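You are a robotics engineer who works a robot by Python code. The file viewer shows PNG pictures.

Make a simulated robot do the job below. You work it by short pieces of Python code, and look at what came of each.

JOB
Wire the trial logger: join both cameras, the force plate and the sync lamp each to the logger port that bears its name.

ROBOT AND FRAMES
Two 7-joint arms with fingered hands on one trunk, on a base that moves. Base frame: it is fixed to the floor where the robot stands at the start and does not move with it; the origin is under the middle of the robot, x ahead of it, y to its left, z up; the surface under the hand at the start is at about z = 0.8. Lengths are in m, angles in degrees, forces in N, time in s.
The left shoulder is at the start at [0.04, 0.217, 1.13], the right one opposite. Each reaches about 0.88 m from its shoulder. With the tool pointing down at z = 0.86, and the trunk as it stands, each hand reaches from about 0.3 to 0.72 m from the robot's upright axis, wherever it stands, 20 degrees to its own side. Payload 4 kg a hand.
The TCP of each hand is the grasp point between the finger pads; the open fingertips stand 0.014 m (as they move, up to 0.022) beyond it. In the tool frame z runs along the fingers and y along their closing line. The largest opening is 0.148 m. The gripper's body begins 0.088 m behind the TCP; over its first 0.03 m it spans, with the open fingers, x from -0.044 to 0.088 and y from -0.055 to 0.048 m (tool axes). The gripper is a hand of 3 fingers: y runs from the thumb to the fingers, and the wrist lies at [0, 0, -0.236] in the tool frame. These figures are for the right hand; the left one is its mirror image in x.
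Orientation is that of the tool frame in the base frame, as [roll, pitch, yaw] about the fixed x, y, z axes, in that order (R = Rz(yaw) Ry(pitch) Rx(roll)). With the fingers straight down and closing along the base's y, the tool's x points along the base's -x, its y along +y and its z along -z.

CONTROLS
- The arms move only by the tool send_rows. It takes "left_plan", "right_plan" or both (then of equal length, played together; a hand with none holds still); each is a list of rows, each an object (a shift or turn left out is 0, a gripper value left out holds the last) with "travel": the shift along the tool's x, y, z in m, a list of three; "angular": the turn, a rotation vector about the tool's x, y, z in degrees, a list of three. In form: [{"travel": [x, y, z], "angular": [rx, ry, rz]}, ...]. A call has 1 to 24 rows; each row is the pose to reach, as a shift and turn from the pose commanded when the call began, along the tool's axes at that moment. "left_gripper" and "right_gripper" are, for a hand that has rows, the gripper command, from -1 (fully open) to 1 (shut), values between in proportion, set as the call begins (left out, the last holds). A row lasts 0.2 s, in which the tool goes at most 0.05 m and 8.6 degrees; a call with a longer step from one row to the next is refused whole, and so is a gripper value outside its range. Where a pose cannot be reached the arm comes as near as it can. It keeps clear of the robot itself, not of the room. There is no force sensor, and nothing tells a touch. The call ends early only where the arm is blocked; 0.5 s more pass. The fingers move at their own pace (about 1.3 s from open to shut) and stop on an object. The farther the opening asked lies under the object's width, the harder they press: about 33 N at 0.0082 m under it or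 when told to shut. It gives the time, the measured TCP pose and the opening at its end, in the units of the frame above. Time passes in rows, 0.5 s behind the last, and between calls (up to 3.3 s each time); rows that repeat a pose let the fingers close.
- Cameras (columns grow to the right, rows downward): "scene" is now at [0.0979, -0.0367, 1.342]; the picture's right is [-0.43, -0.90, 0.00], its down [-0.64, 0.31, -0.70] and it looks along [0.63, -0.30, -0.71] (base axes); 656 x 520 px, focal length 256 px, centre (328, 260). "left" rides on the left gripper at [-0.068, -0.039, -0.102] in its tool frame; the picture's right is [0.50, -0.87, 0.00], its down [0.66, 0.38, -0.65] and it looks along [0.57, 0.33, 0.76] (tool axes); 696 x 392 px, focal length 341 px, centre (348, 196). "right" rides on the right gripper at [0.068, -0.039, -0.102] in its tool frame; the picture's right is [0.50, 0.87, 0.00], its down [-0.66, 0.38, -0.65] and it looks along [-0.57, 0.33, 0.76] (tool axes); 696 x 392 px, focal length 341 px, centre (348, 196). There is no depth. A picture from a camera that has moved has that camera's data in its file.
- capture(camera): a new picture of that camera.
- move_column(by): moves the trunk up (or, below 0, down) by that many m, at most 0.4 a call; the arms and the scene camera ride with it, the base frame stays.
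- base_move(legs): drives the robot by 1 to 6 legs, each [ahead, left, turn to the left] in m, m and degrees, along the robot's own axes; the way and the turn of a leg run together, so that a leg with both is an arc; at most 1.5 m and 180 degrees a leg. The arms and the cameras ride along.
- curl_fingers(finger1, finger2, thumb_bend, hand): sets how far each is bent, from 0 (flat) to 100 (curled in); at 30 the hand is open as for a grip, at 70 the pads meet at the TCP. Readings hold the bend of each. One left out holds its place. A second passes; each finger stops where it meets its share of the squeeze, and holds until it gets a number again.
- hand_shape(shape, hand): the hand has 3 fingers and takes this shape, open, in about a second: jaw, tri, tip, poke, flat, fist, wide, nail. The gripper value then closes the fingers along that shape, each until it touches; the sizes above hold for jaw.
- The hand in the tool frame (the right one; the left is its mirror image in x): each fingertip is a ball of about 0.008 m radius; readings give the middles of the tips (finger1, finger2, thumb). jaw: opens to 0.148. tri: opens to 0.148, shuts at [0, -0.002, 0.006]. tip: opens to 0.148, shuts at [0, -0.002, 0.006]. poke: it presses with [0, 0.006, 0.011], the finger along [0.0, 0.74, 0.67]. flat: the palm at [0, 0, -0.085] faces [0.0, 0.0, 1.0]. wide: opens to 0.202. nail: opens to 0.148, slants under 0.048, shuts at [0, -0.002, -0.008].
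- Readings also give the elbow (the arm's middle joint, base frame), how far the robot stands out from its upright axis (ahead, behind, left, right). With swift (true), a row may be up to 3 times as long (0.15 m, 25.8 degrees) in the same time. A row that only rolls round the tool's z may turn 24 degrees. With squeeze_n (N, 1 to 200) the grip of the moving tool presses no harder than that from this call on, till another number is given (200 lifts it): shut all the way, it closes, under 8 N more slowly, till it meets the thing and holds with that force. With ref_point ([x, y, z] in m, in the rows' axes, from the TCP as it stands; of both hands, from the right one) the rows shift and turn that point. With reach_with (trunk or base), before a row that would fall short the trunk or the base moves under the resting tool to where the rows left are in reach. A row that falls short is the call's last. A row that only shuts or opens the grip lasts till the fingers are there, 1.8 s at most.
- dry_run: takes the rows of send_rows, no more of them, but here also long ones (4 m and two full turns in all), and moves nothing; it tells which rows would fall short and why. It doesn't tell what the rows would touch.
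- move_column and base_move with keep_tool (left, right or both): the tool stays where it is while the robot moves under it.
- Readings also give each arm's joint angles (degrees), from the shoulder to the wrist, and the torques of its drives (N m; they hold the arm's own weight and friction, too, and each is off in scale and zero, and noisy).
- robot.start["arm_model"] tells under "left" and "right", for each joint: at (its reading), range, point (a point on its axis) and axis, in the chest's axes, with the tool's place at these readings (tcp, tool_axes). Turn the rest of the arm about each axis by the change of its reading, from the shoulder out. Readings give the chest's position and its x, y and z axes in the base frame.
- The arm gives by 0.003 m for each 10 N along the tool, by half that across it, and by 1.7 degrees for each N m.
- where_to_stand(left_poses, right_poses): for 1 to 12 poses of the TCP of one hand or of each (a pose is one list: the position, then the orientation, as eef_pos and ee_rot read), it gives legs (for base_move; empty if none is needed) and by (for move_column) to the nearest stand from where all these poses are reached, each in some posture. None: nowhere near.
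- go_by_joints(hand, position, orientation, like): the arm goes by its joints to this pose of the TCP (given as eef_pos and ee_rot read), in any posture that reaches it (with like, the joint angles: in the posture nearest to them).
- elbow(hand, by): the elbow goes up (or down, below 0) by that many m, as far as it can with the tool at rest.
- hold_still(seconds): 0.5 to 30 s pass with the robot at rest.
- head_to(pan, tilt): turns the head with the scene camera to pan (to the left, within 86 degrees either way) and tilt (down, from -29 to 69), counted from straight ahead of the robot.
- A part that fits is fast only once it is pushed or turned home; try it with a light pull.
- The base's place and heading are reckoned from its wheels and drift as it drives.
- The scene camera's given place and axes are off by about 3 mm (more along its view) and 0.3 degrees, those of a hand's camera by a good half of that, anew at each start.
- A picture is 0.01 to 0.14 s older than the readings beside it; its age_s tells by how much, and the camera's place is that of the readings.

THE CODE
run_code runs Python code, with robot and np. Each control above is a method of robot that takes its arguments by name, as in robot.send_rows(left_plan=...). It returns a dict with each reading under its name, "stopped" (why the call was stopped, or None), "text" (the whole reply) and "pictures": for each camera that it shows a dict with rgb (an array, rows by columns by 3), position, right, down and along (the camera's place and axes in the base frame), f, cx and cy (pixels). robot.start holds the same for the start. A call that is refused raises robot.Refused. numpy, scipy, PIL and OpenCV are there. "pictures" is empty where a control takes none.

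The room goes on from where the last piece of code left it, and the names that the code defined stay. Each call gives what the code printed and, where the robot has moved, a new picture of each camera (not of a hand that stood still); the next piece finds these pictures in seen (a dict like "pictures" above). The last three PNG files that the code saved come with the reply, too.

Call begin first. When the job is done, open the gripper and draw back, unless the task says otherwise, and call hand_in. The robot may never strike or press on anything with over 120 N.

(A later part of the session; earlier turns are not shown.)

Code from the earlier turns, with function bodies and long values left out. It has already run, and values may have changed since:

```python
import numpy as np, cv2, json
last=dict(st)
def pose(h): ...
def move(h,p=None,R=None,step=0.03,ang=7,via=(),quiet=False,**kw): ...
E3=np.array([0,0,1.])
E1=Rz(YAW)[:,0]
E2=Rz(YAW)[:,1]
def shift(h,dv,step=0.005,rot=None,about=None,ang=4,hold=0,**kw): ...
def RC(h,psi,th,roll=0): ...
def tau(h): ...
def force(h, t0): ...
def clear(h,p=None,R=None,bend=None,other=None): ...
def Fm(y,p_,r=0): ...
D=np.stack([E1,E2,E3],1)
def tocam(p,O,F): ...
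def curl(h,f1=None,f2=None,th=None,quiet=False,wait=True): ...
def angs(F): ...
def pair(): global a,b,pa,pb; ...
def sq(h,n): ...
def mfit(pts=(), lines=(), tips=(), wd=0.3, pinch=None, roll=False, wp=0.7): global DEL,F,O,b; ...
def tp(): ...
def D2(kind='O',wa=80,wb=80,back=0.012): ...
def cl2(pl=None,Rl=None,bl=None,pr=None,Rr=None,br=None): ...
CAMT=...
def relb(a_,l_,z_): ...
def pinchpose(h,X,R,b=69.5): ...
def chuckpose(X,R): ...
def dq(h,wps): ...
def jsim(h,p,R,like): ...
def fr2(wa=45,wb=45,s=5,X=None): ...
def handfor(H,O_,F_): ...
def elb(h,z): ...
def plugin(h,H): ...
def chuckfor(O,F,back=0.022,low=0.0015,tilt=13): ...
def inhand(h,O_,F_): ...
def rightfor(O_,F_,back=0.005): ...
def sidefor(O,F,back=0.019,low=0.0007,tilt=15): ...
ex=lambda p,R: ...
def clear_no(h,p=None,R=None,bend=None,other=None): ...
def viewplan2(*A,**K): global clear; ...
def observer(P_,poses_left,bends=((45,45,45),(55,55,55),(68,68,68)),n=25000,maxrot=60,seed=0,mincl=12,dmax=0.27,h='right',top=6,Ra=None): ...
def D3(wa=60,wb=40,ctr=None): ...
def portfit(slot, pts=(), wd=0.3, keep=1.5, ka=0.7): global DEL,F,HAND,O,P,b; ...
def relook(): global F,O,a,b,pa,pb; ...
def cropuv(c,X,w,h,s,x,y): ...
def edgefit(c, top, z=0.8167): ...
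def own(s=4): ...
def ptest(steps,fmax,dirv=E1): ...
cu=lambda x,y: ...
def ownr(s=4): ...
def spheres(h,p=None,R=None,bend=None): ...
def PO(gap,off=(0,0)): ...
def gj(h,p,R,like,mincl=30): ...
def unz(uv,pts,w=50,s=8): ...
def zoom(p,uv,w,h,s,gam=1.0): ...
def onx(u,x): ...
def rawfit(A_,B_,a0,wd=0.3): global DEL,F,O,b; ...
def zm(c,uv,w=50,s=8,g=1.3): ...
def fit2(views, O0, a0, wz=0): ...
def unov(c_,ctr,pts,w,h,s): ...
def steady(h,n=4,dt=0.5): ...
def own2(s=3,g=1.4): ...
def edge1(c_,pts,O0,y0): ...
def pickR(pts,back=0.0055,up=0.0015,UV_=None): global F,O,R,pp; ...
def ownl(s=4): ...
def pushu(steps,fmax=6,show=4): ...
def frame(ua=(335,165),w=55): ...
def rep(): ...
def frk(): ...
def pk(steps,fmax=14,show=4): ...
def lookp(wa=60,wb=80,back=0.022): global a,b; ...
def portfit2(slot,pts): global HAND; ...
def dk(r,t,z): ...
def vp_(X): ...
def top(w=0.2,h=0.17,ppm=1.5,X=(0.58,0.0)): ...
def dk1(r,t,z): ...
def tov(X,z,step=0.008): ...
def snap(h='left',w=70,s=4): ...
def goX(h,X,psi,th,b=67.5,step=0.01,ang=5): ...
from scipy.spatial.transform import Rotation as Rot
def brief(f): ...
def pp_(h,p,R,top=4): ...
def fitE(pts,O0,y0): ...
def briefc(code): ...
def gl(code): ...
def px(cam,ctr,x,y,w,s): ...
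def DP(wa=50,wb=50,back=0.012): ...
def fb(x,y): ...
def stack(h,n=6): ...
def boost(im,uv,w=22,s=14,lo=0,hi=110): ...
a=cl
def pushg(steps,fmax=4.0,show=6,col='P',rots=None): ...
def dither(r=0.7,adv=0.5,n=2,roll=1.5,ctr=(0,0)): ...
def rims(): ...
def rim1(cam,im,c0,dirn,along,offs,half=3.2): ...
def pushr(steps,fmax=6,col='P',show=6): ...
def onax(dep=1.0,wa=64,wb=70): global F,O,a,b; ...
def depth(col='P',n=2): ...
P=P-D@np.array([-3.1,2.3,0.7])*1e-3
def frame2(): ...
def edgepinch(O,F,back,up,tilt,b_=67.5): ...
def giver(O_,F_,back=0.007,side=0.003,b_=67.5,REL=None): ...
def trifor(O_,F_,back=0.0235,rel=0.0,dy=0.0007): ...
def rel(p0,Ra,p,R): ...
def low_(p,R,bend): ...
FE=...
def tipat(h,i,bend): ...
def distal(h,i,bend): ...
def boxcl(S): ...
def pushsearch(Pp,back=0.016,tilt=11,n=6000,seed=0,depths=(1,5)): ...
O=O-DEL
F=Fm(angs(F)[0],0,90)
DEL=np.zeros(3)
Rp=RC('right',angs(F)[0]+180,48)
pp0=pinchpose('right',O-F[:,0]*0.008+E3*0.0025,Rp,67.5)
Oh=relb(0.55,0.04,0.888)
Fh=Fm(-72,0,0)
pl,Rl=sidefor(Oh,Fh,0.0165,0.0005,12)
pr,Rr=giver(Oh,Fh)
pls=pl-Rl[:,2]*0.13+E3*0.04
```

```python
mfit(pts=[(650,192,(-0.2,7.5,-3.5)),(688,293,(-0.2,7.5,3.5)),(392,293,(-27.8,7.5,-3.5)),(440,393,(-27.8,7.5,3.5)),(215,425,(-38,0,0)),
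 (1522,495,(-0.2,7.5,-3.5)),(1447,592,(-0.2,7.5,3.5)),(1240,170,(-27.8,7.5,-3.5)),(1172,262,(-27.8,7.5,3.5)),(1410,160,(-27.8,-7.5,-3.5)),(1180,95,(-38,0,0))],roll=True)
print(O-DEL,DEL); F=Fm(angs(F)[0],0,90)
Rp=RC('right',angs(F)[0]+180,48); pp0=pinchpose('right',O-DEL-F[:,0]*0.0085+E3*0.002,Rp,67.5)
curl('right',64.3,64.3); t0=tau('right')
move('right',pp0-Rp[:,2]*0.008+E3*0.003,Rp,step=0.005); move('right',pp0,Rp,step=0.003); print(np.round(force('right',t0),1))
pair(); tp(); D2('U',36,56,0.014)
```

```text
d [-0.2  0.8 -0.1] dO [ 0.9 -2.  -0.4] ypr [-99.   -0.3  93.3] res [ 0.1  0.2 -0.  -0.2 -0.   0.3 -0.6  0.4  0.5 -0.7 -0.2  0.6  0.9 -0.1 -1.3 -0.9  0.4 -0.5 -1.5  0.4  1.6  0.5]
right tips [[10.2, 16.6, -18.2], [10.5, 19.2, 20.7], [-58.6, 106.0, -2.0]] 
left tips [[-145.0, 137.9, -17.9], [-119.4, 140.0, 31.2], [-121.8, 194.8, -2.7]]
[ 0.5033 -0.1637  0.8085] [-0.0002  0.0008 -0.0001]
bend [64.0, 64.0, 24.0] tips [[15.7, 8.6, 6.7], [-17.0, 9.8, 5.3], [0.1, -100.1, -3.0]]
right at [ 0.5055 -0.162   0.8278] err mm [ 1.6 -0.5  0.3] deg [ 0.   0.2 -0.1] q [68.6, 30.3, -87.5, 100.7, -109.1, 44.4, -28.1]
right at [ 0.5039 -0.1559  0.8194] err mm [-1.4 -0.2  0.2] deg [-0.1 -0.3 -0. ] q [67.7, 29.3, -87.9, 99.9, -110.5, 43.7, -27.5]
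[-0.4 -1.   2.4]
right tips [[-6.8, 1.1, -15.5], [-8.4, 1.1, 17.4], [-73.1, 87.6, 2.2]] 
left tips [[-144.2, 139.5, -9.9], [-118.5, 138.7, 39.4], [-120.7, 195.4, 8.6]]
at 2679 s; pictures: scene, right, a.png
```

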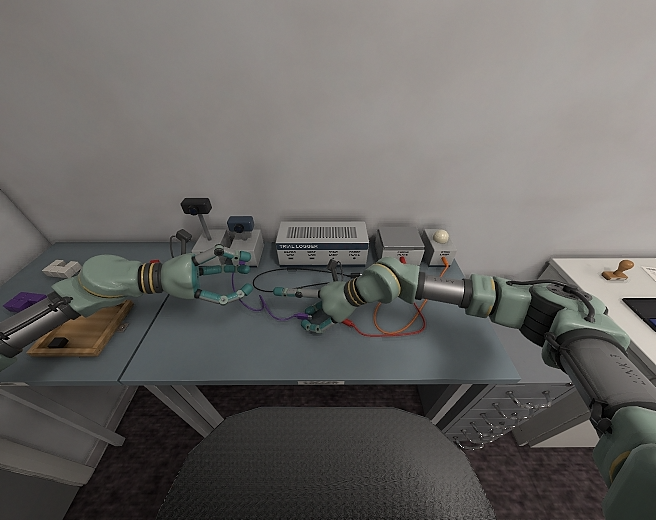

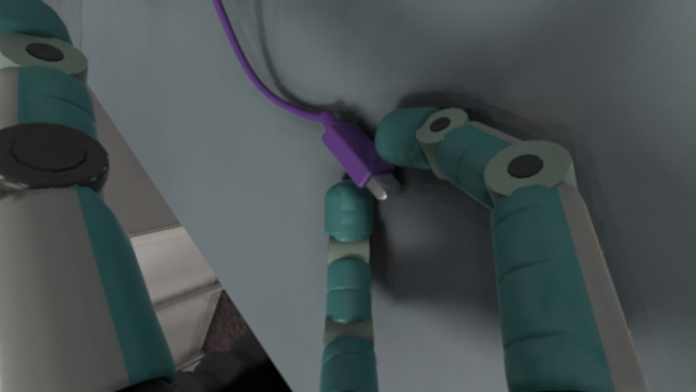

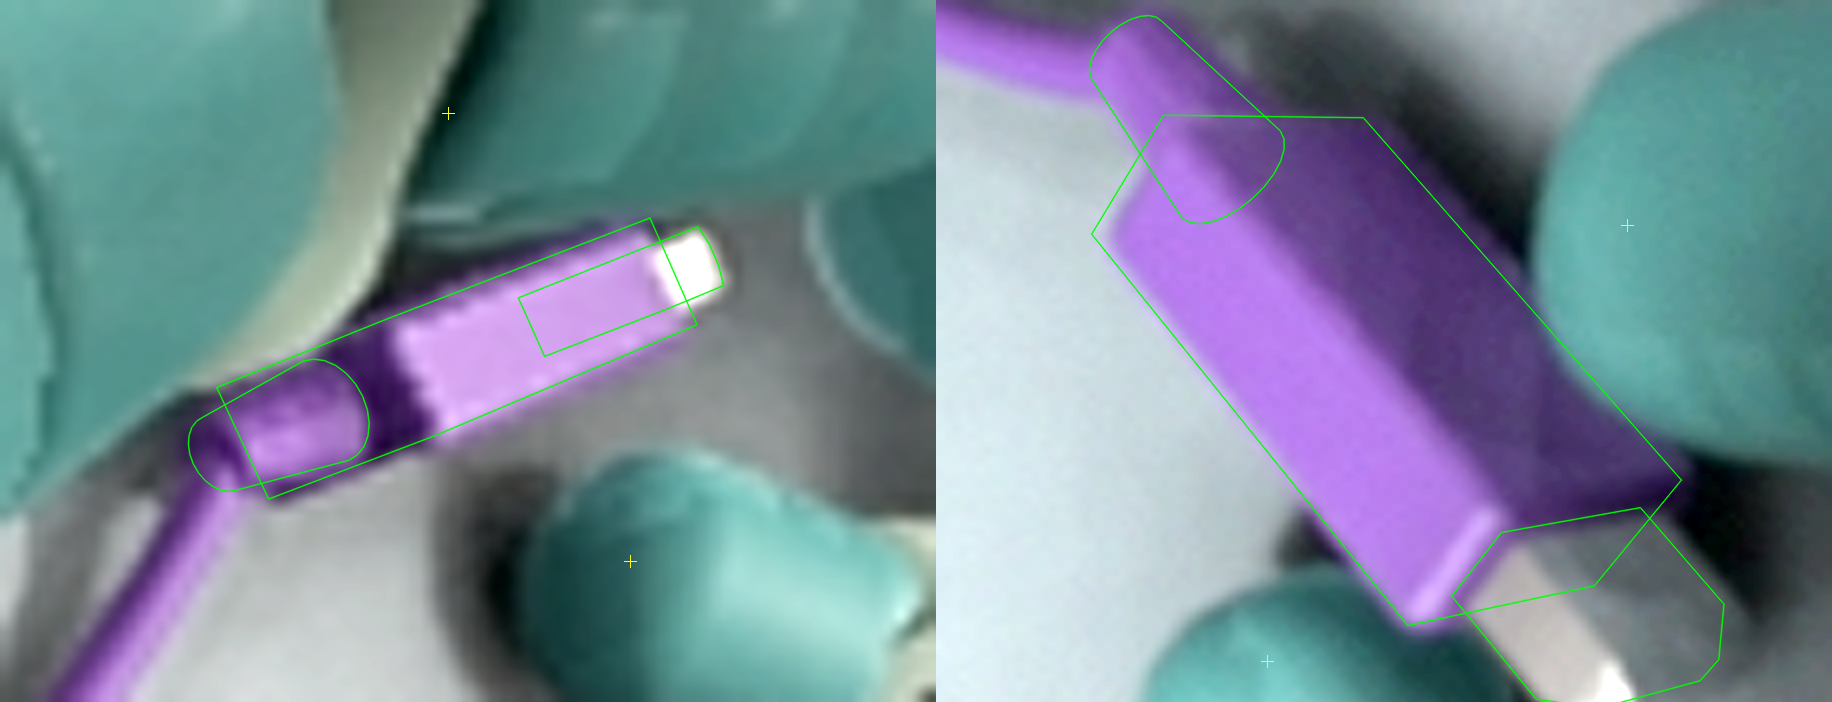

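```python
for n_ in (66,67,67.8,68.6,69.2): curl('right',n_,n_,quiet=n_<69)
shift('right',E3*0.02,step=0.004,hold=1); O=O+E3*0.021
pair(); tp(); D2('U',36,56,0.014)
```

```text
bend [67.0, 68.0, 24.0] tips [[11.4, 7.0, 6.9], [-9.7, 6.4, 7.5], [0.3, -100.1, -2.4]]
right tips [[-8.2, -0.7, -11.2], [-9.1, -0.7, 9.9], [-73.0, 85.1, 0.3]] 
left tips [[-144.3, 118.4, -10.0], [-118.7, 117.6, 39.2], [-120.8, 174.3, 8.4]]
at 2690 s; pictures: scene, right, a.png
```

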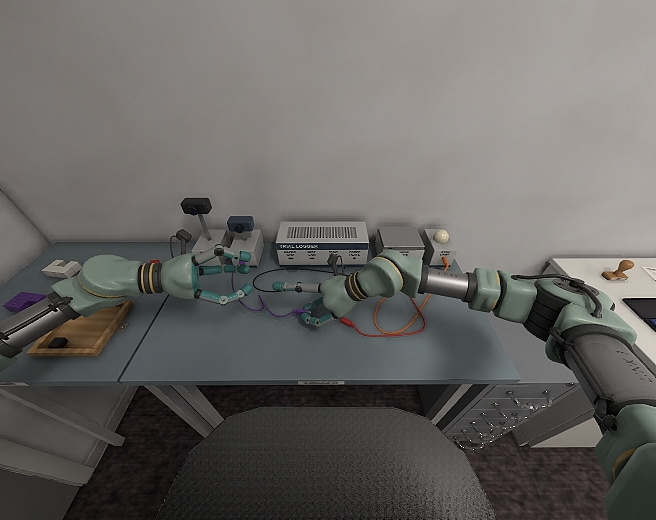

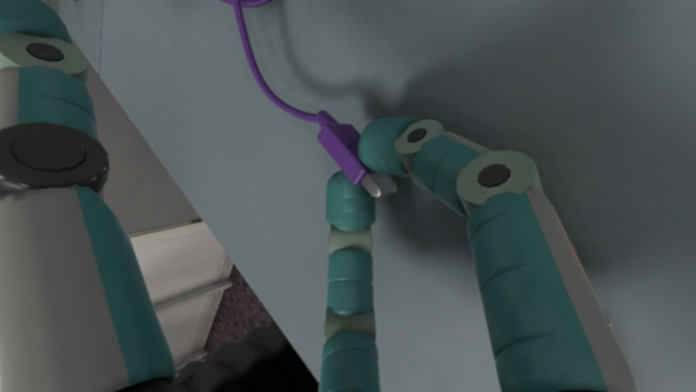

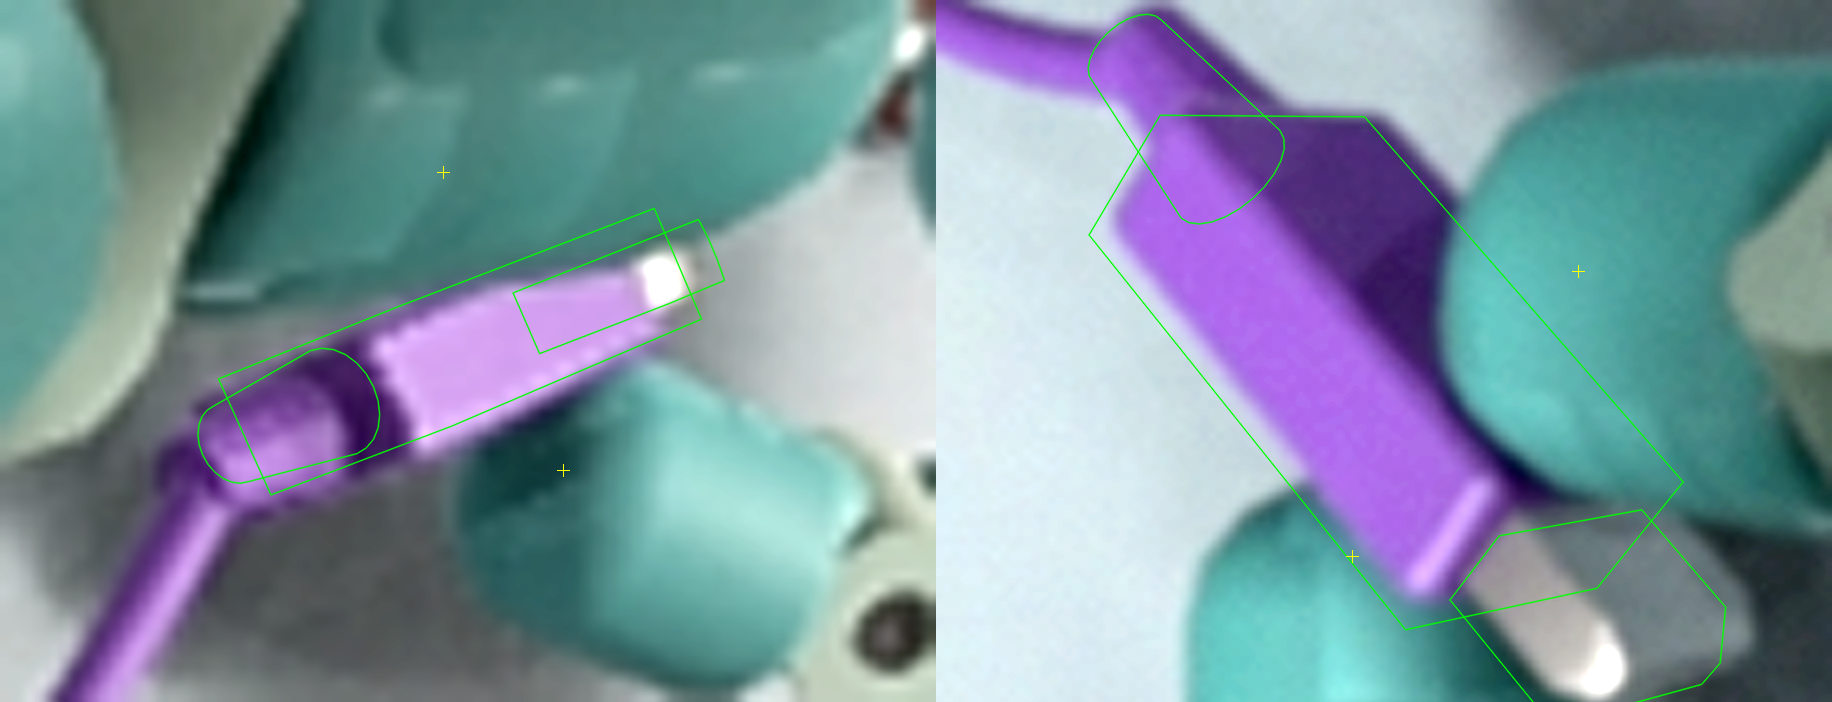

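```python
O=O-F[:,0]*0.0015; F=Fm(-99,0,-90); HR=inhand('right',O,F)
w=[handfor(HR,Oh+E3*0.0,Fm(-90,0,-80)),handfor(HR,Oh,Fm(-82,-2,-45)),handfor(HR,Oh,Fm(-72,-5,0))]
print(dq('right',w),[clear('right',*x) for x in w])
for x in w: move('right',*x,step=0.008,ang=4)
O,F=Oh+DEL,Fm(-72,-5,0); print(last['right_elbow'])
pl,Rl=sidefor(O,Fm(-72,0,0),0.0175,0.0005,12)
move('left',pl-Rl[:,2]*0.04,Rl,step=0.015)
pair(); tp(); D2('U',60,56,0.014)
```

```text
ok [{'desk': 75, 'L1': 96, 'other': 50}, {'desk': 60, 'L1': 113, 'other': 52}, {'desk': 15, 'L1': 130, 'other': 91}]
right at [ 0.553  -0.1695  0.8969] err mm [-0.2 -1.3 -0. ] deg [0.1 0.1 0.2] q [76.1, 28.7, -84.4, 93.3, -96.7, 50.6, -52.5]
right at [ 0.5488 -0.1674  0.8943] err mm [ 1.2  1.5 -0.2] deg [ 0.2 -0.  -0.2] q [66.3, 34.4, -83.0, 106.4, -128.8, 29.7, -48.2]
right at [ 0.5427 -0.1711  0.8881] err mm [-1.5 -0.5 -0.2] deg [-0.1 -0.1  0.1] q [49.4, 34.1, -79.3, 95.9, -140.4, -16.3, -63.2]
[0.256, -0.5863, 0.9352]
left at [ 0.5424 -0.1163  0.9062] err mm [ 1.6 -1.5  0.2] deg [-0.4  0.   0. ] q [44.3, 50.5, -57.0, 100.2, -59.2, 37.4, -81.0]
right tips [[-6.4, -1.0, 11.1], [-7.2, -0.9, -10.0], [-70.3, -85.3, -1.4]] 
left tips [[-57.2, 28.8, -3.1], [-56.6, -26.7, -3.9], [-50.2, 1.7, 53.7]]
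at 2702 s; pictures: scene, right, left, a.png
```

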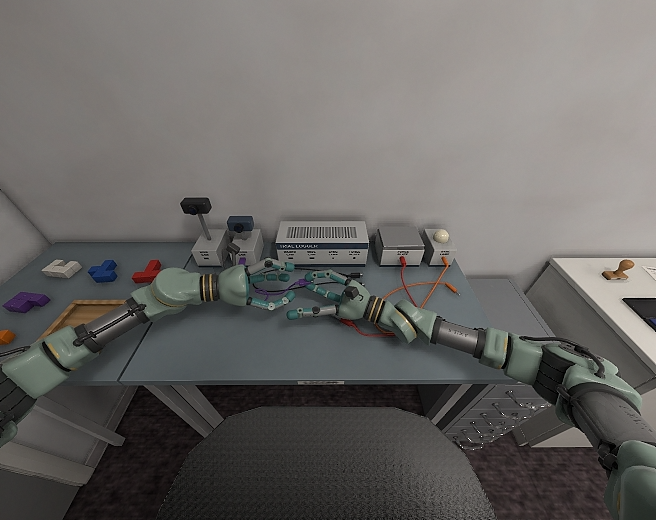

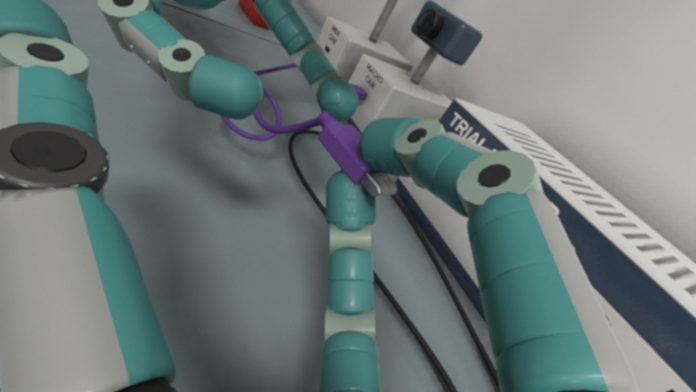

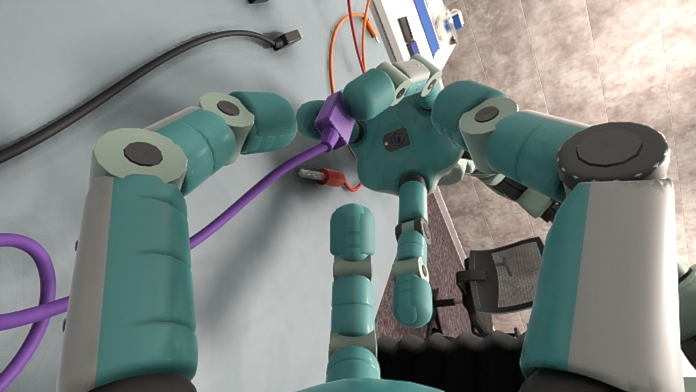

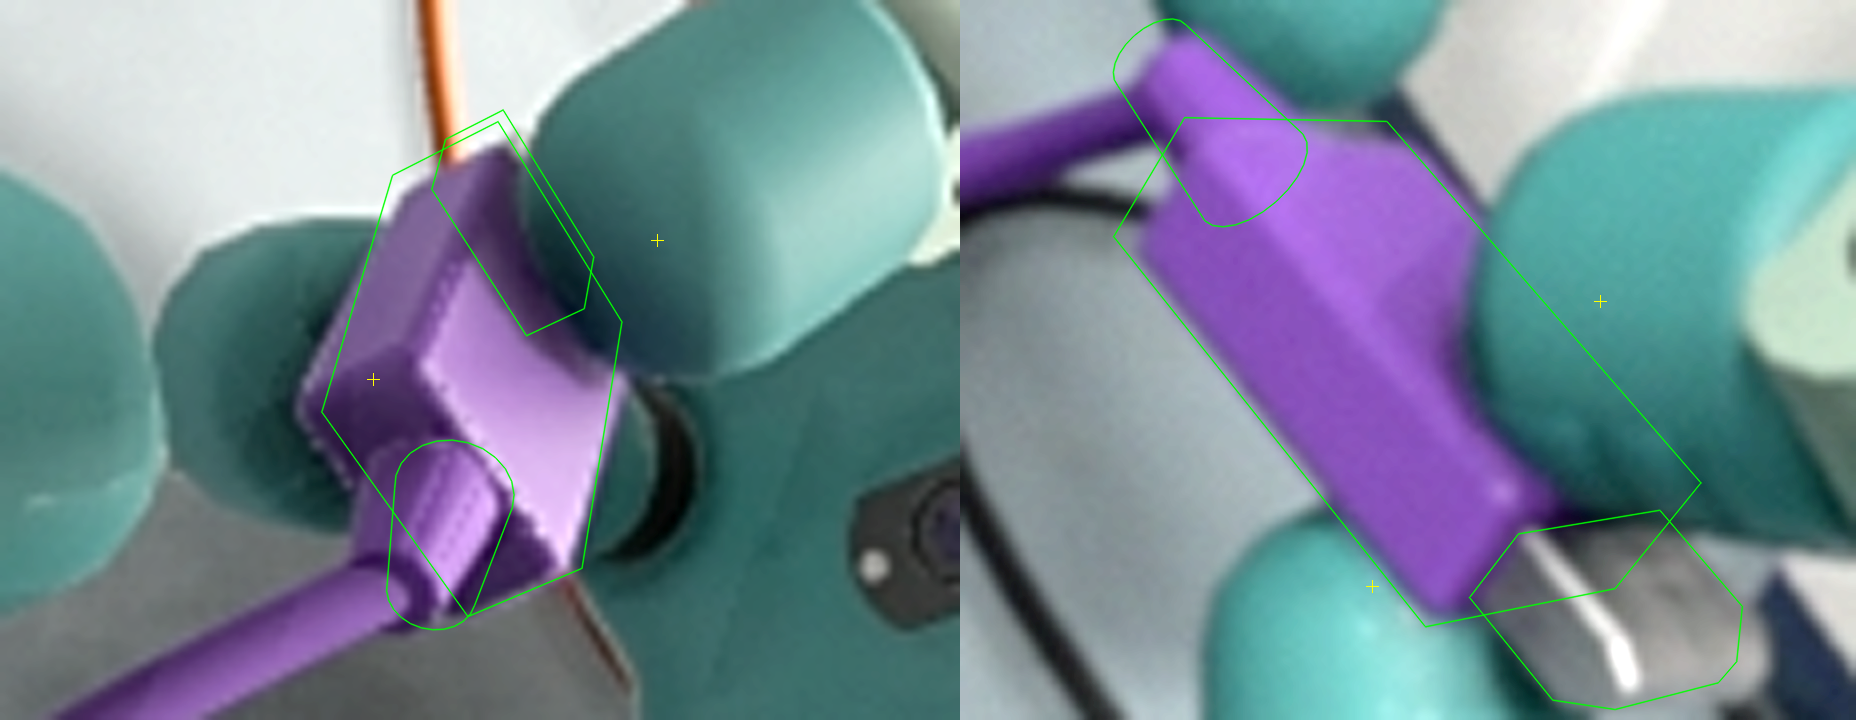

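```python
mfit(pts=[(505,148,(-0.2,7.5,3.5)),(628,380,(-0.2,-7.5,3.5)),(422,365,(-27.8,7.5,3.5)),(565,570,(-27.8,-7.5,3.5)),(302,405,(-27.8,7.5,-3.5)),(400,205,(-0.2,7.5,-3.5)),(405,590,(-38,0,0)),
 (1515,500,(-0.2,-7.5,3.5)),(1440,610,(-0.2,-7.5,-3.5)),(1205,140,(-27.8,-7.5,3.5)),(1142,238,(-27.8,-7.5,-3.5)),(1410,140,(-27.8,7.5,3.5)),(1170,65,(-38,0,0))],roll=True)
curl('left',62,62,61)
pl,Rl=sidefor(O,F,0.0175,0.0,12); print(cl2(pl,Rl,(65.5,65.5,61)),cl2(pl,Rl,(62,62,61)))
move('left',pl-Rl[:,2]*0.018,Rl,step=0.008); move('left',pl,Rl,step=0.004)
pair(); tp(); D2('U',60,56,0.014)
```

```text
d [-0.5  3.  -0.4] dO [-1.5  1.7  0.6] ypr [-76.3  -3.5  -0.4] res [ 0.1  1.  -0.9 -3.6 -0.4  0.2 -1.5  0.9  1.8  1.1  1.7 -0.5 -0.6  0.4 -0.7  0.9 -0.7  0.1  0.2 -1.5  0.5 -0.5 -0.5  0.6  1.5  0.3]
right tips [[-7.1, -0.2, 10.3], [-8.4, -0.2, -10.8], [-64.8, -89.1, -0.8]] 
left tips [[-57.3, 25.6, -2.0], [-52.6, -29.7, -3.0], [-46.9, -0.9, 54.5]]
bend [62.0, 62.0, 61.0] tips [[-19.9, 10.8, 5.7], [19.9, 11.6, 5.6], [-0.1, -24.6, 5.1]]
(np.float64(-1.3), 23, 11) (np.float64(-0.8), 35, 9)
left at [ 0.5476 -0.1335  0.907 ] err mm [0.4 1.  2.2] deg [-0.1 -0.3 -0.1] q [50.6, 47.8, -61.6, 96.8, -63.2, 42.8, -79.1]
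left at [ 0.5506 -0.1528  0.8976] err mm [ 0.8 -1.2 -2.4] deg [-0.   0.2 -0.2] q [51.2, 45.3, -62.9, 95.5, -64.4, 41.4, -77.4]
right tips [[-7.0, -0.2, 10.3], [-8.3, -0.2, -10.8], [-64.5, -89.2, -0.8]] 
left tips [[-16.6, 20.4, -3.8], [-17.0, -19.4, -4.4], [-9.9, 0.7, 31.0]]
at 2707 s; pictures: scene, left, a.png
```

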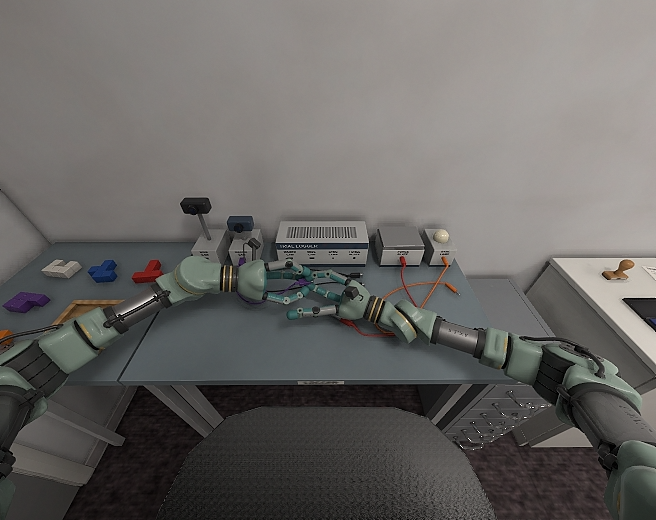

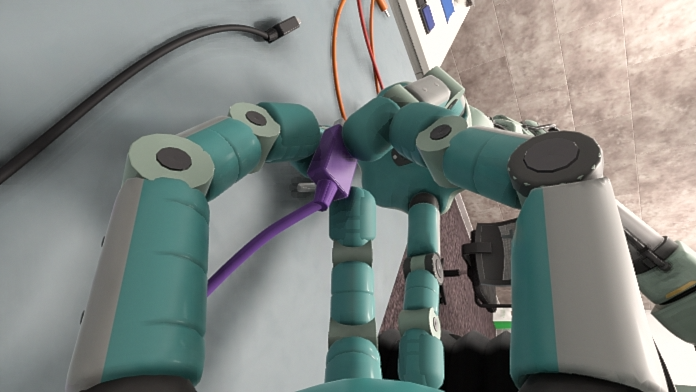

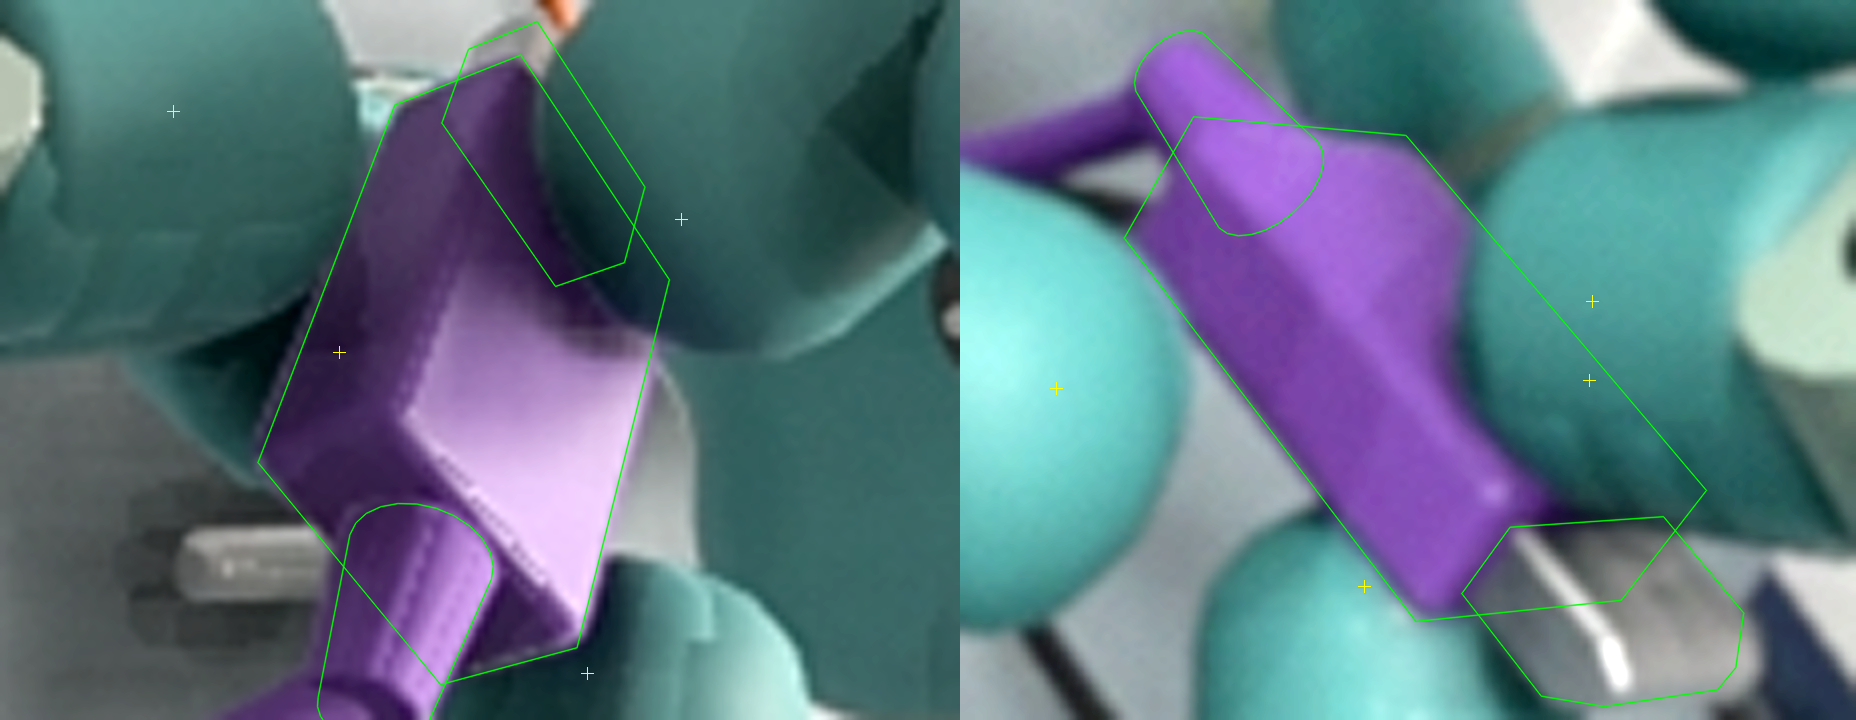

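```python
shift('left',F@np.array([-0.6,-0.4,0.8])*1e-3,step=0.002,hold=1)
sq('left',9)
for n_ in (63.5,64.5,65.5,66.4): curl('left',n_,n_)
pair(); tp(); D2('U',60,56,0.014)
```

```text
bend [63.0, 63.0, 61.0] tips [[-18.3, 11.5, 5.8], [18.1, 11.0, 6.3], [-0.1, -24.6, 5.1]]
bend [63.0, 64.0, 61.0] tips [[-17.4, 10.1, 6.9], [16.5, 9.2, 6.0], [-0.1, -24.6, 5.1]]
bend [65.0, 65.0, 61.0] tips [[-14.6, 9.0, 5.2], [15.5, 8.0, 5.4], [-0.1, -24.6, 5.1]]
bend [64.0, 65.0, 61.0] tips [[-14.8, 7.9, 6.8], [13.6, 6.5, 7.4], [-0.1, -24.6, 5.1]]
right tips [[-7.0, -1.1, 9.7], [-8.0, -1.5, -11.1], [-64.6, -89.6, -0.1]] 
left tips [[-15.8, 14.6, -0.6], [-15.1, -13.8, 0.7], [-10.7, -0.0, 31.5]]
at 2716 s; pictures: scene, left, a.png
```

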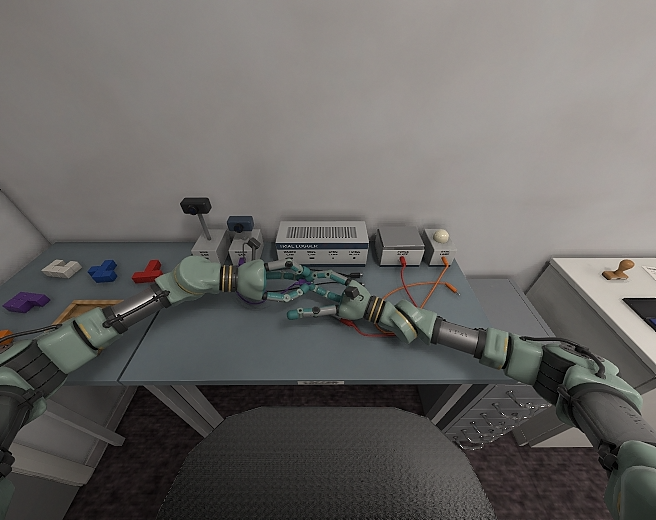

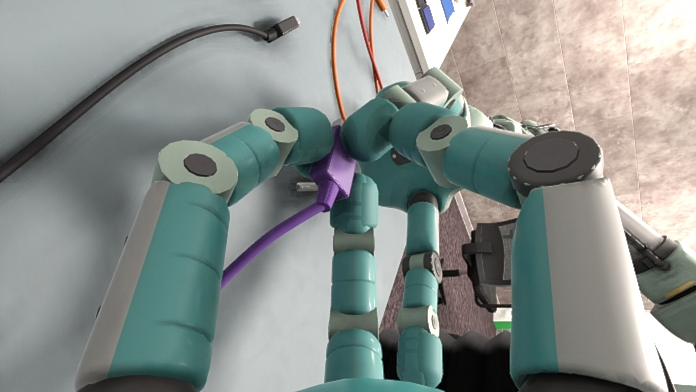

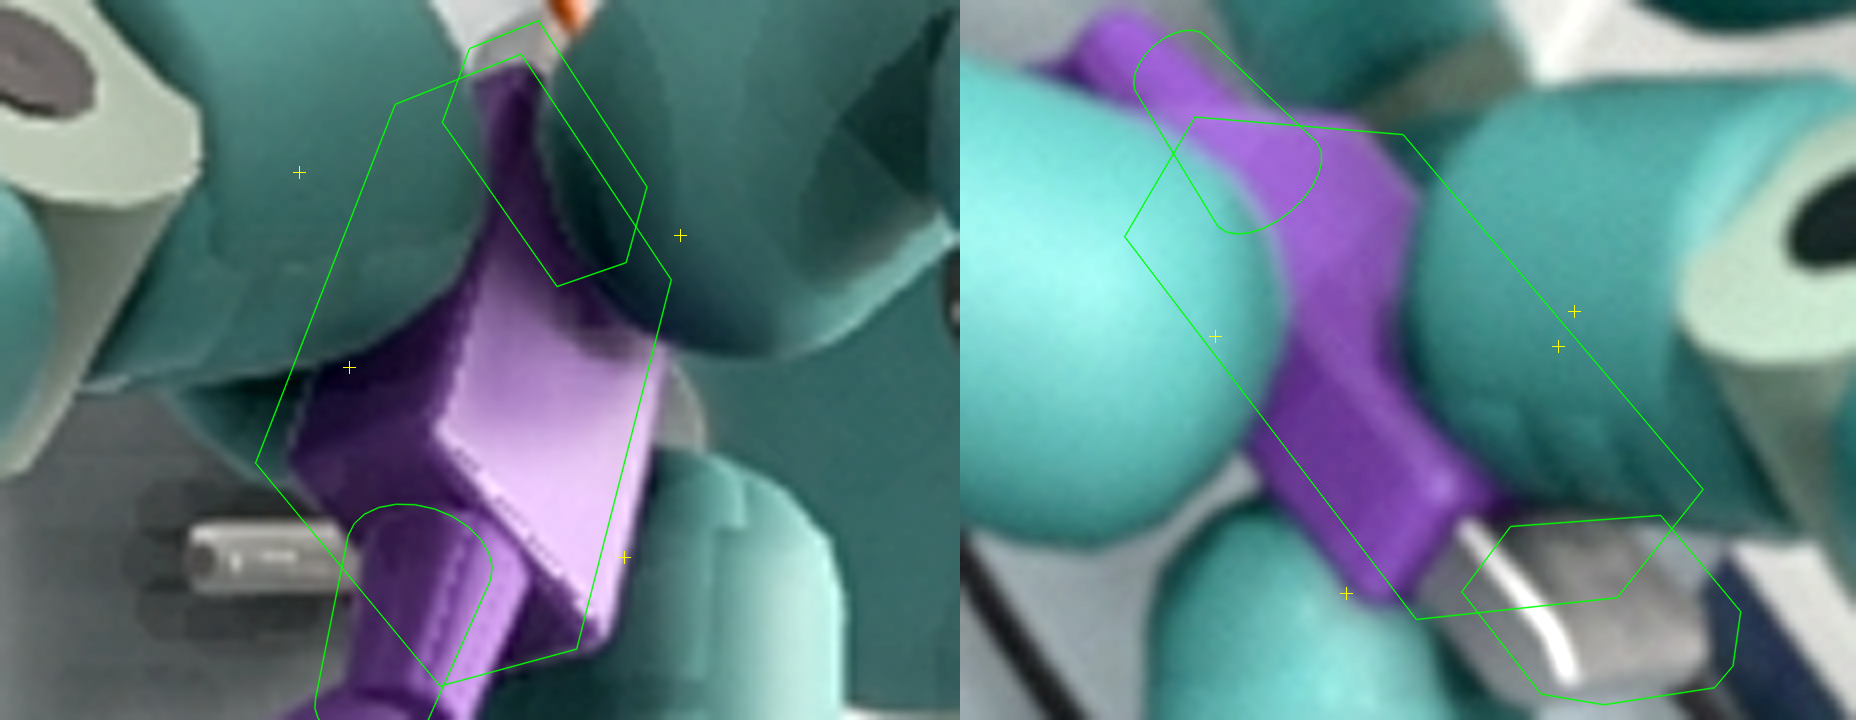

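```python
curl('right',66.5,66.5); curl('right',65,64)
p_,R_=pose('right'); shift('right',-R_[:,2]*0.022,step=0.004)
curl('right',58,58,quiet=True)
shift('right',-R_[:,2]*0.012,step=0.006)
O=O+F@np.array([0,-1.0,1.0])*1e-3
pair(); tp(); D2('U',60,50,0.014)
```

```text
bend [66.0, 67.0, 24.0] tips [[13.3, 7.2, 5.8], [-11.1, 6.7, 7.1], [-0.6, -98.5, -1.8]]
bend [65.0, 64.0, 24.0] tips [[15.5, 9.0, 6.3], [-15.9, 10.2, 5.8], [-0.3, -99.3, -2.7]]
right tips [[25.1, -12.8, 24.3], [24.2, -12.5, -29.3], [-38.6, -109.1, -2.0]] 
left tips [[-17.5, 14.4, -1.1], [-16.4, -15.1, 0.6], [-11.7, -0.3, 31.5]]
at 2726 s; pictures: scene, right, a.png
```

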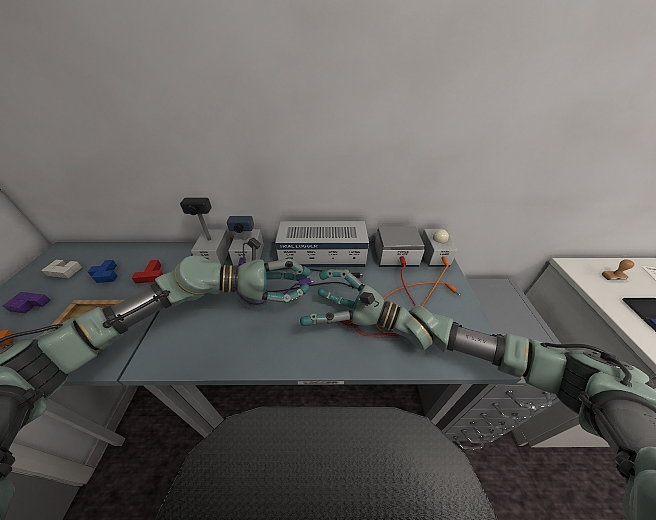

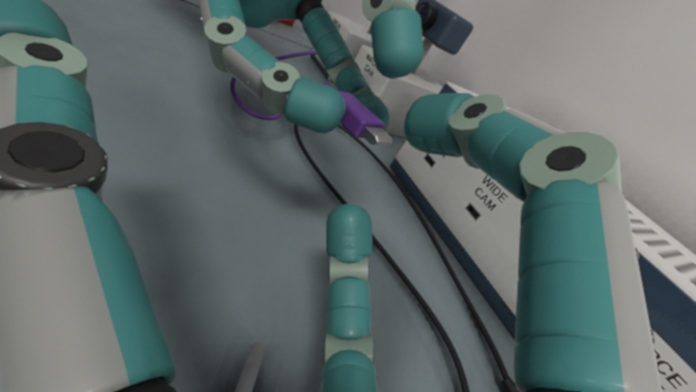

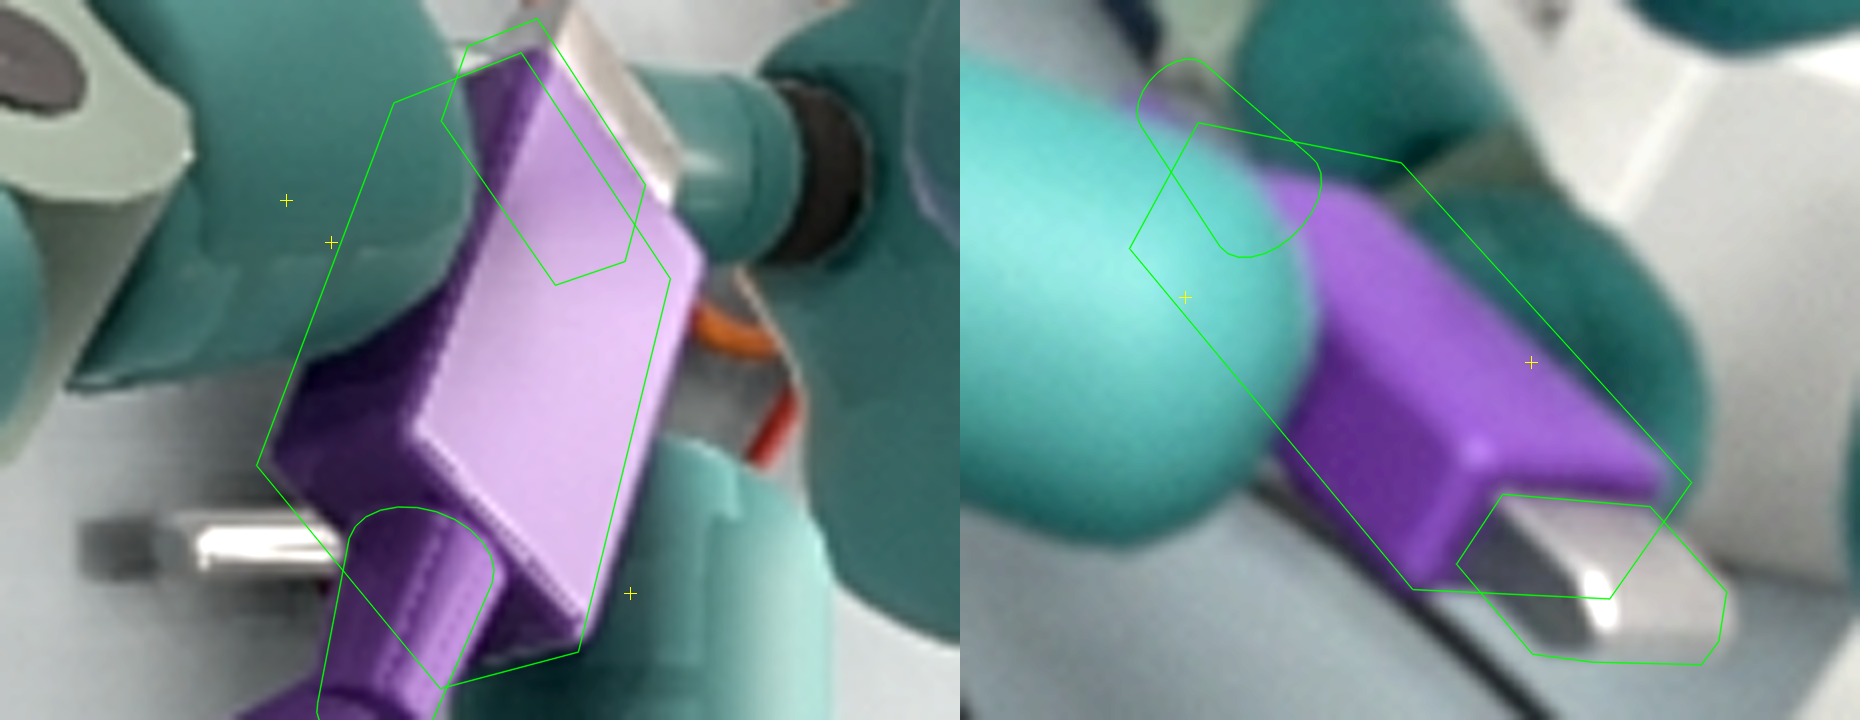

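```python
mfit(pts=[(540,55,(-0.2,7.5,3.5)),(700,262,(-0.2,-7.5,3.5)),(417,432,(-27.8,7.5,3.5)),(587,630,(-27.8,-7.5,3.5)),(272,455,(-27.8,7.5,-3.5)),
 (1477,462,(-0.2,-7.5,3.5)),(1420,585,(-0.2,-7.5,-3.5)),(1662,480,(-0.2,7.5,3.5)),(1365,185,(-27.8,7.5,3.5))],roll=True)
HL=inhand('left',O,F); HAND=tocam(a,O,F)
pl,Rl=handfor(HL,P-E1*0.0085,D); print('left at port',np.round(Rl[:,2]@D,2),np.round(Rl[:,0]@D,2),clear('left',pl,Rl))
def pushsearch(Pp,HL_,bl=(65.5,65.5,61),n=6000,seed=0,depths=(1,5),show=10,fingers=(0,1,2)):
    rng=np.random.default_rng(seed)
    SLs=[];Ts=[]
    for dep in depths:
        O_=Pp-E1*(9.5-dep)*1e-3
        pl,Rl=handfor(HL_,O_,D)
        SLs.append(spheres('left',pl,Rl,bl)); Ts.append(O_+D@np.array([-35.2,-9.9,5.9])*1e-3)
    c_,M_=CAMT['right']; tg=[Pp-E1*0.004+E3*0.003,Pp-E1*0.036+E3*0.003]
    def ev(x,i):
        R=Rot.from_rotvec(x[:3]).as_matrix(); bd=np.clip(x[3:6],0,100).copy(); bd[i]=np.clip(bd[i],50,72)
        worst=1;cb=1;cd=1
        for SL_,T in zip(SLs,Ts):
            p=T-R@tipat('right',i,bd[i]); S=spheres('right',p,R,bd)
            d=np.linalg.norm(S[:,None,:3]-SL_[None,:,:3],axis=2)-S[:,None,3]-SL_[None,:,3]
            d[12*i+8:12*i+12]+=np.array([0.004,0.008,0.011,0.013])[:,None]
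            worst=min(worst,d.min()); cb=min(cb,boxcl(S)); cd=min(cd,(S[:,2]-S[:,3]).min()-0.801)
        dd=R@distal('right',i,bd[i]); nrm=np.cross(R@FE['right'][i],R[:,2]); side=abs(nrm@E1)
        cp=p+R@c_; SS=np.vstack([S[:36],SL_[:37]]); v=tg[0]-cp; L=np.linalg.norm(v); v/=L
        t=np.clip((SS[:,:3]-cp)@v,0,L); occ=(np.linalg.norm(SS[:,:3]-cp-np.outer(t,v),axis=1)-SS[:,3]).min()
        xx=(R@M_).T@v; u=np.array([348,196])+341*xx[:2]/max(xx[2],0.05); inv=min(u[0]-20,676-u[0],u[1]-20,372-u[1])
        return min(worst,cb,cd-0.005,0.012)*1000-14*side+3*(dd@E1)+min(occ*1000,3)*0.7+min(inv,0)*0.05,worst,cb,cd,side,dd@E1,p,R,bd,occ,u,-v@D
    res=[]
    for k in range(n):
        i=fingers[k%len(fingers)]
        z=rng.normal(size=3); z/=np.linalg.norm(z)
        if z@E3>0 or z@E2<-0.2 or z@E1<-0.1: continue
        x_=np.cross(z,rng.normal(size=3)); x_/=np.linalg.norm(x_)
        R=np.stack([x_,np.cross(z,x_),z],1)
        x=np.r_[Rot.from_matrix(R).as_rotvec(),rng.choice([0,30,55,85,100],3)]; x[3+i]=rng.uniform(50,70)
        res.append((ev(x,i)[0],i,x))
    res.sort(key=lambda t:-t[0]); out=[]
    for s,i,x in res[:16]:
        for it in range(250):
            x2=x+rng.normal(size=6)*np.r_[[0.05]*3,[5]*3]; s2=ev(x2,i)[0]
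            if s2>s: s,x=s2,x2
        out.append((s,i,x,ev(x,i)))
    out.sort(key=lambda t:-t[0])
    for s,i,x,e in out[:show]:
        print('%.1f f%d other %.1f box %.1f desk %.0f side %.2f along %.2f occ %.0f'%(s,i,e[1]*1e3,e[2]*1e3,e[3]*1e3,e[4],e[5],e[9]*1e3),np.round(e[8]),'z',np.round(e[7][:,2]@D,2),'y',np.round(e[7][:,1]@D,2),np.round(e[10]),np.round(e[11],2))
    return out
PS=pushsearch(P,HL,show=16)
```

```text
d [ 1.2 -0.2  1.6] dO [ 0.  -0.7  1.8] ypr [-75.7  -0.7  -1.8] res [ 0.7 -0.5 -1.1 -0.2 -1.1 -1.  -0.6  0.9  2.   0.8  0.7  0.1 -0.8 -0.8  0.3  0.5 -0.2  0.2]
right tips [[25.9, -12.3, 22.5], [22.4, -10.8, -31.0], [-40.0, -107.3, -2.9]] 
left tips [[-18.0, 14.8, -1.7], [-17.2, -14.8, -0.8], [-10.8, -0.8, 30.2]]
left at port [ 0.97 -0.01 -0.26] [-0.01 -1.   -0.02] {'desk': 21, 'L1': 8, 'other': 1}
10.8 f1 other 6.6 box 6.9 desk 35 side 0.05 along 0.93 occ 9 [100.  50. 100.] z [ 0.58  0.45 -0.68] y [-0.45 -0.52 -0.73] [331. 171.] [ 0.02 -0.62  0.78]
10.7 f1 other 6.7 box 7.8 desk 35 side 0.07 along 0.93 occ 8 [100.  50.  97.] z [ 0.58  0.46 -0.67] y [-0.46 -0.49 -0.74] [330. 171.] [ 0.01 -0.64  0.76]
9.9 f1 other 7.1 box 8.1 desk 35 side 0.14 along 0.89 occ 13 [100.  67. 100.] z [ 0.25  0.66 -0.71] y [-0.6  -0.47 -0.65] [322. 108.] [ 0.19 -0.76  0.62]
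9.8 f1 other 6.0 box 9.6 desk 35 side 0.08 along 0.92 occ 13 [89. 64. 88.] z [ 0.36  0.64 -0.68] y [-0.53 -0.46 -0.71] [329. 118.] [ 0.11 -0.75  0.66]
8.3 f1 other 5.3 box 5.2 desk 35 side 0.13 along 0.92 occ 7 [84. 72. 34.] z [ 0.15  0.28 -0.95] y [-0.38 -0.87 -0.31] [335.  90.] [ 0.25 -0.26  0.93]
7.2 f2 other 7.0 box 10.4 desk 26 side 0.30 along 0.90 occ 2 [ 0. 99. 64.] z [ 0.37  0.81 -0.44] y [ 0.88 -0.47 -0.12] [378. 126.] [-0.49 -0.43  0.76]
7.2 f2 other 4.6 box 9.4 desk 35 side 0.01 along 0.95 occ -0 [94. 93. 50.] z [ 0.63  0.55 -0.55] y [ 0.78 -0.45  0.43] [306.  96.] [-0.64 -0.17  0.75]
6.9 f0 other 7.8 box 7.5 desk 15 side 0.34 along 0.84 occ 2 [66.  0. 54.] z [ 0.23  0.53 -0.82] y [-0.16  0.85  0.5 ] [343. 186.] [-0.66 -0.67  0.33]
6.8 f1 other 1.9 box 2.4 desk 31 side 0.00 along 0.95 occ 8 [60. 67.  0.] z [ 0.38  0.49 -0.79] y [-0.47 -0.64 -0.61] [330. 107.] [ 0.07 -0.57  0.82]
6.6 f1 other 8.0 box 8.2 desk 18 side 0.44 along 0.88 occ 5 [ 99.  50. 100.] z [ 0.64  0.63 -0.43] y [-0.69  0.25 -0.68] [319. 181.] [-0.16 -0.98  0.15]
4.6 f2 other 1.0 box 2.5 desk 35 side 0.01 along 0.97 occ 1 [84. 78. 50.] z [ 0.67  0.3  -0.68] y [ 0.74 -0.28  0.61] [309.  91.] [-0.68  0.12  0.72]
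1.1 f2 other 0.8 box 10.1 desk 35 side 0.01 along -0.59 occ 7 [100. 100.  64.] z [ 0.18  0.69 -0.7 ] y [-0.98  0.13 -0.14] [220.  96.] [-0.25 -0.94  0.23]
0.5 f2 other 0.4 box 17.2 desk 11 side 0.04 along -0.50 occ 5 [55.  0. 50.] z [ 0.06  0.75 -0.66] y [-1.    0.07 -0.01] [139.  66.] [-0.35 -0.93  0.15]
-0.6 f2 other -0.7 box 4.9 desk 35 side 0.00 along -0.65 occ 7 [100.   9.  65.] z [ 0.13  0.75 -0.65] y [-0.99  0.1  -0.09] [224.  99.] [-0.2  -0.97  0.16]
-4.4 f0 other 0.3 box 1.6 desk 35 side 0.32 along -0.70 occ 3 [65.  2. 57.] z [-0.    0.22 -0.98] y [ 0.2  -0.96 -0.22] [448.  54.] [0.05 0.18 0.98]
-5.5 f1 other -2.9 box -10.5 desk 35 side 0.00 along 0.98 occ 4 [ 9. 71.  5.] z [ 0.34  0.27 -0.9 ] y [-0.47 -0.78 -0.41] [324.  94.] [ 0.07 -0.35  0.93]
at 2726 s; pictures: none, as the robot has not moved
```

```python
p_,R_=pose('right')
move('right',p_-R_[:,2]*0.06+E3*0.07-E2*0.06,R_,step=0.02)
sq('right',6)
curl('right',f2=55); curl('right',f1=92); curl('right',th=88); curl('right',f2=65)
e=PS[3][3]; Rpu=e[7]; ppu=e[6]
pp_('right',ppu,Rpu,5); pp_('right',PS[2][3][6],PS[2][3][7],5); print(last['right_joint angles'])
```

```text
right at [ 0.4902 -0.3134  0.953 ] err mm [-2.2 -1.4  0.5] deg [0.2 0.1 0. ] q [57.9, 59.1, -86.0, 110.5, -139.2, -26.7, -49.9]
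bend [57.0, 55.0, 26.0] tips [[26.8, 15.6, 6.3], [-31.1, 17.7, 6.1], [-0.4, -99.5, -3.2]]
bend [80.0, 55.0, 26.0] tips [[-3.5, -1.6, -11.6], [-31.1, 17.7, 6.1], [-0.8, -101.1, -4.4]]
bend [92.0, 55.0, 30.0] tips [[-15.6, -8.9, -29.7], [-31.1, 17.7, 6.1], [-0.1, -35.5, 14.9]]
bend [92.0, 64.0, 31.0] tips [[-15.6, -8.9, -29.7], [-16.2, 9.3, 5.4], [-0.2, -4.0, 8.9]]
    right [77, 12, -90, 65, -102, 42, -9] 35 [ 0.37 -0.46  1.06]
    right [67, 10, -69, 65, 89, -56, -166] 6 [ 0.36 -0.45  1.01]
    right [93, 7, -125, 65, 139, -18, 168] 4 [ 0.39 -0.44  1.14]
    right [48, -23, 10, 65, 47, -102, 172] 0 [ 0.31 -0.27  0.94]
    right [76, 10, -86, 57, -94, 50, -22] 33 [ 0.38 -0.45  1.05]
    right [64, 5, -55, 57, 93, -71, -170] 2 [ 0.36 -0.42  0.99]
    right [86, 8, -110, 57, 137, -36, 172] 0 [ 0.39 -0.44  1.11]
[57.9, 59.1, -86.0, 110.4, -139.2, -26.9, -49.8]
at 2737 s; pictures: scene, right
```

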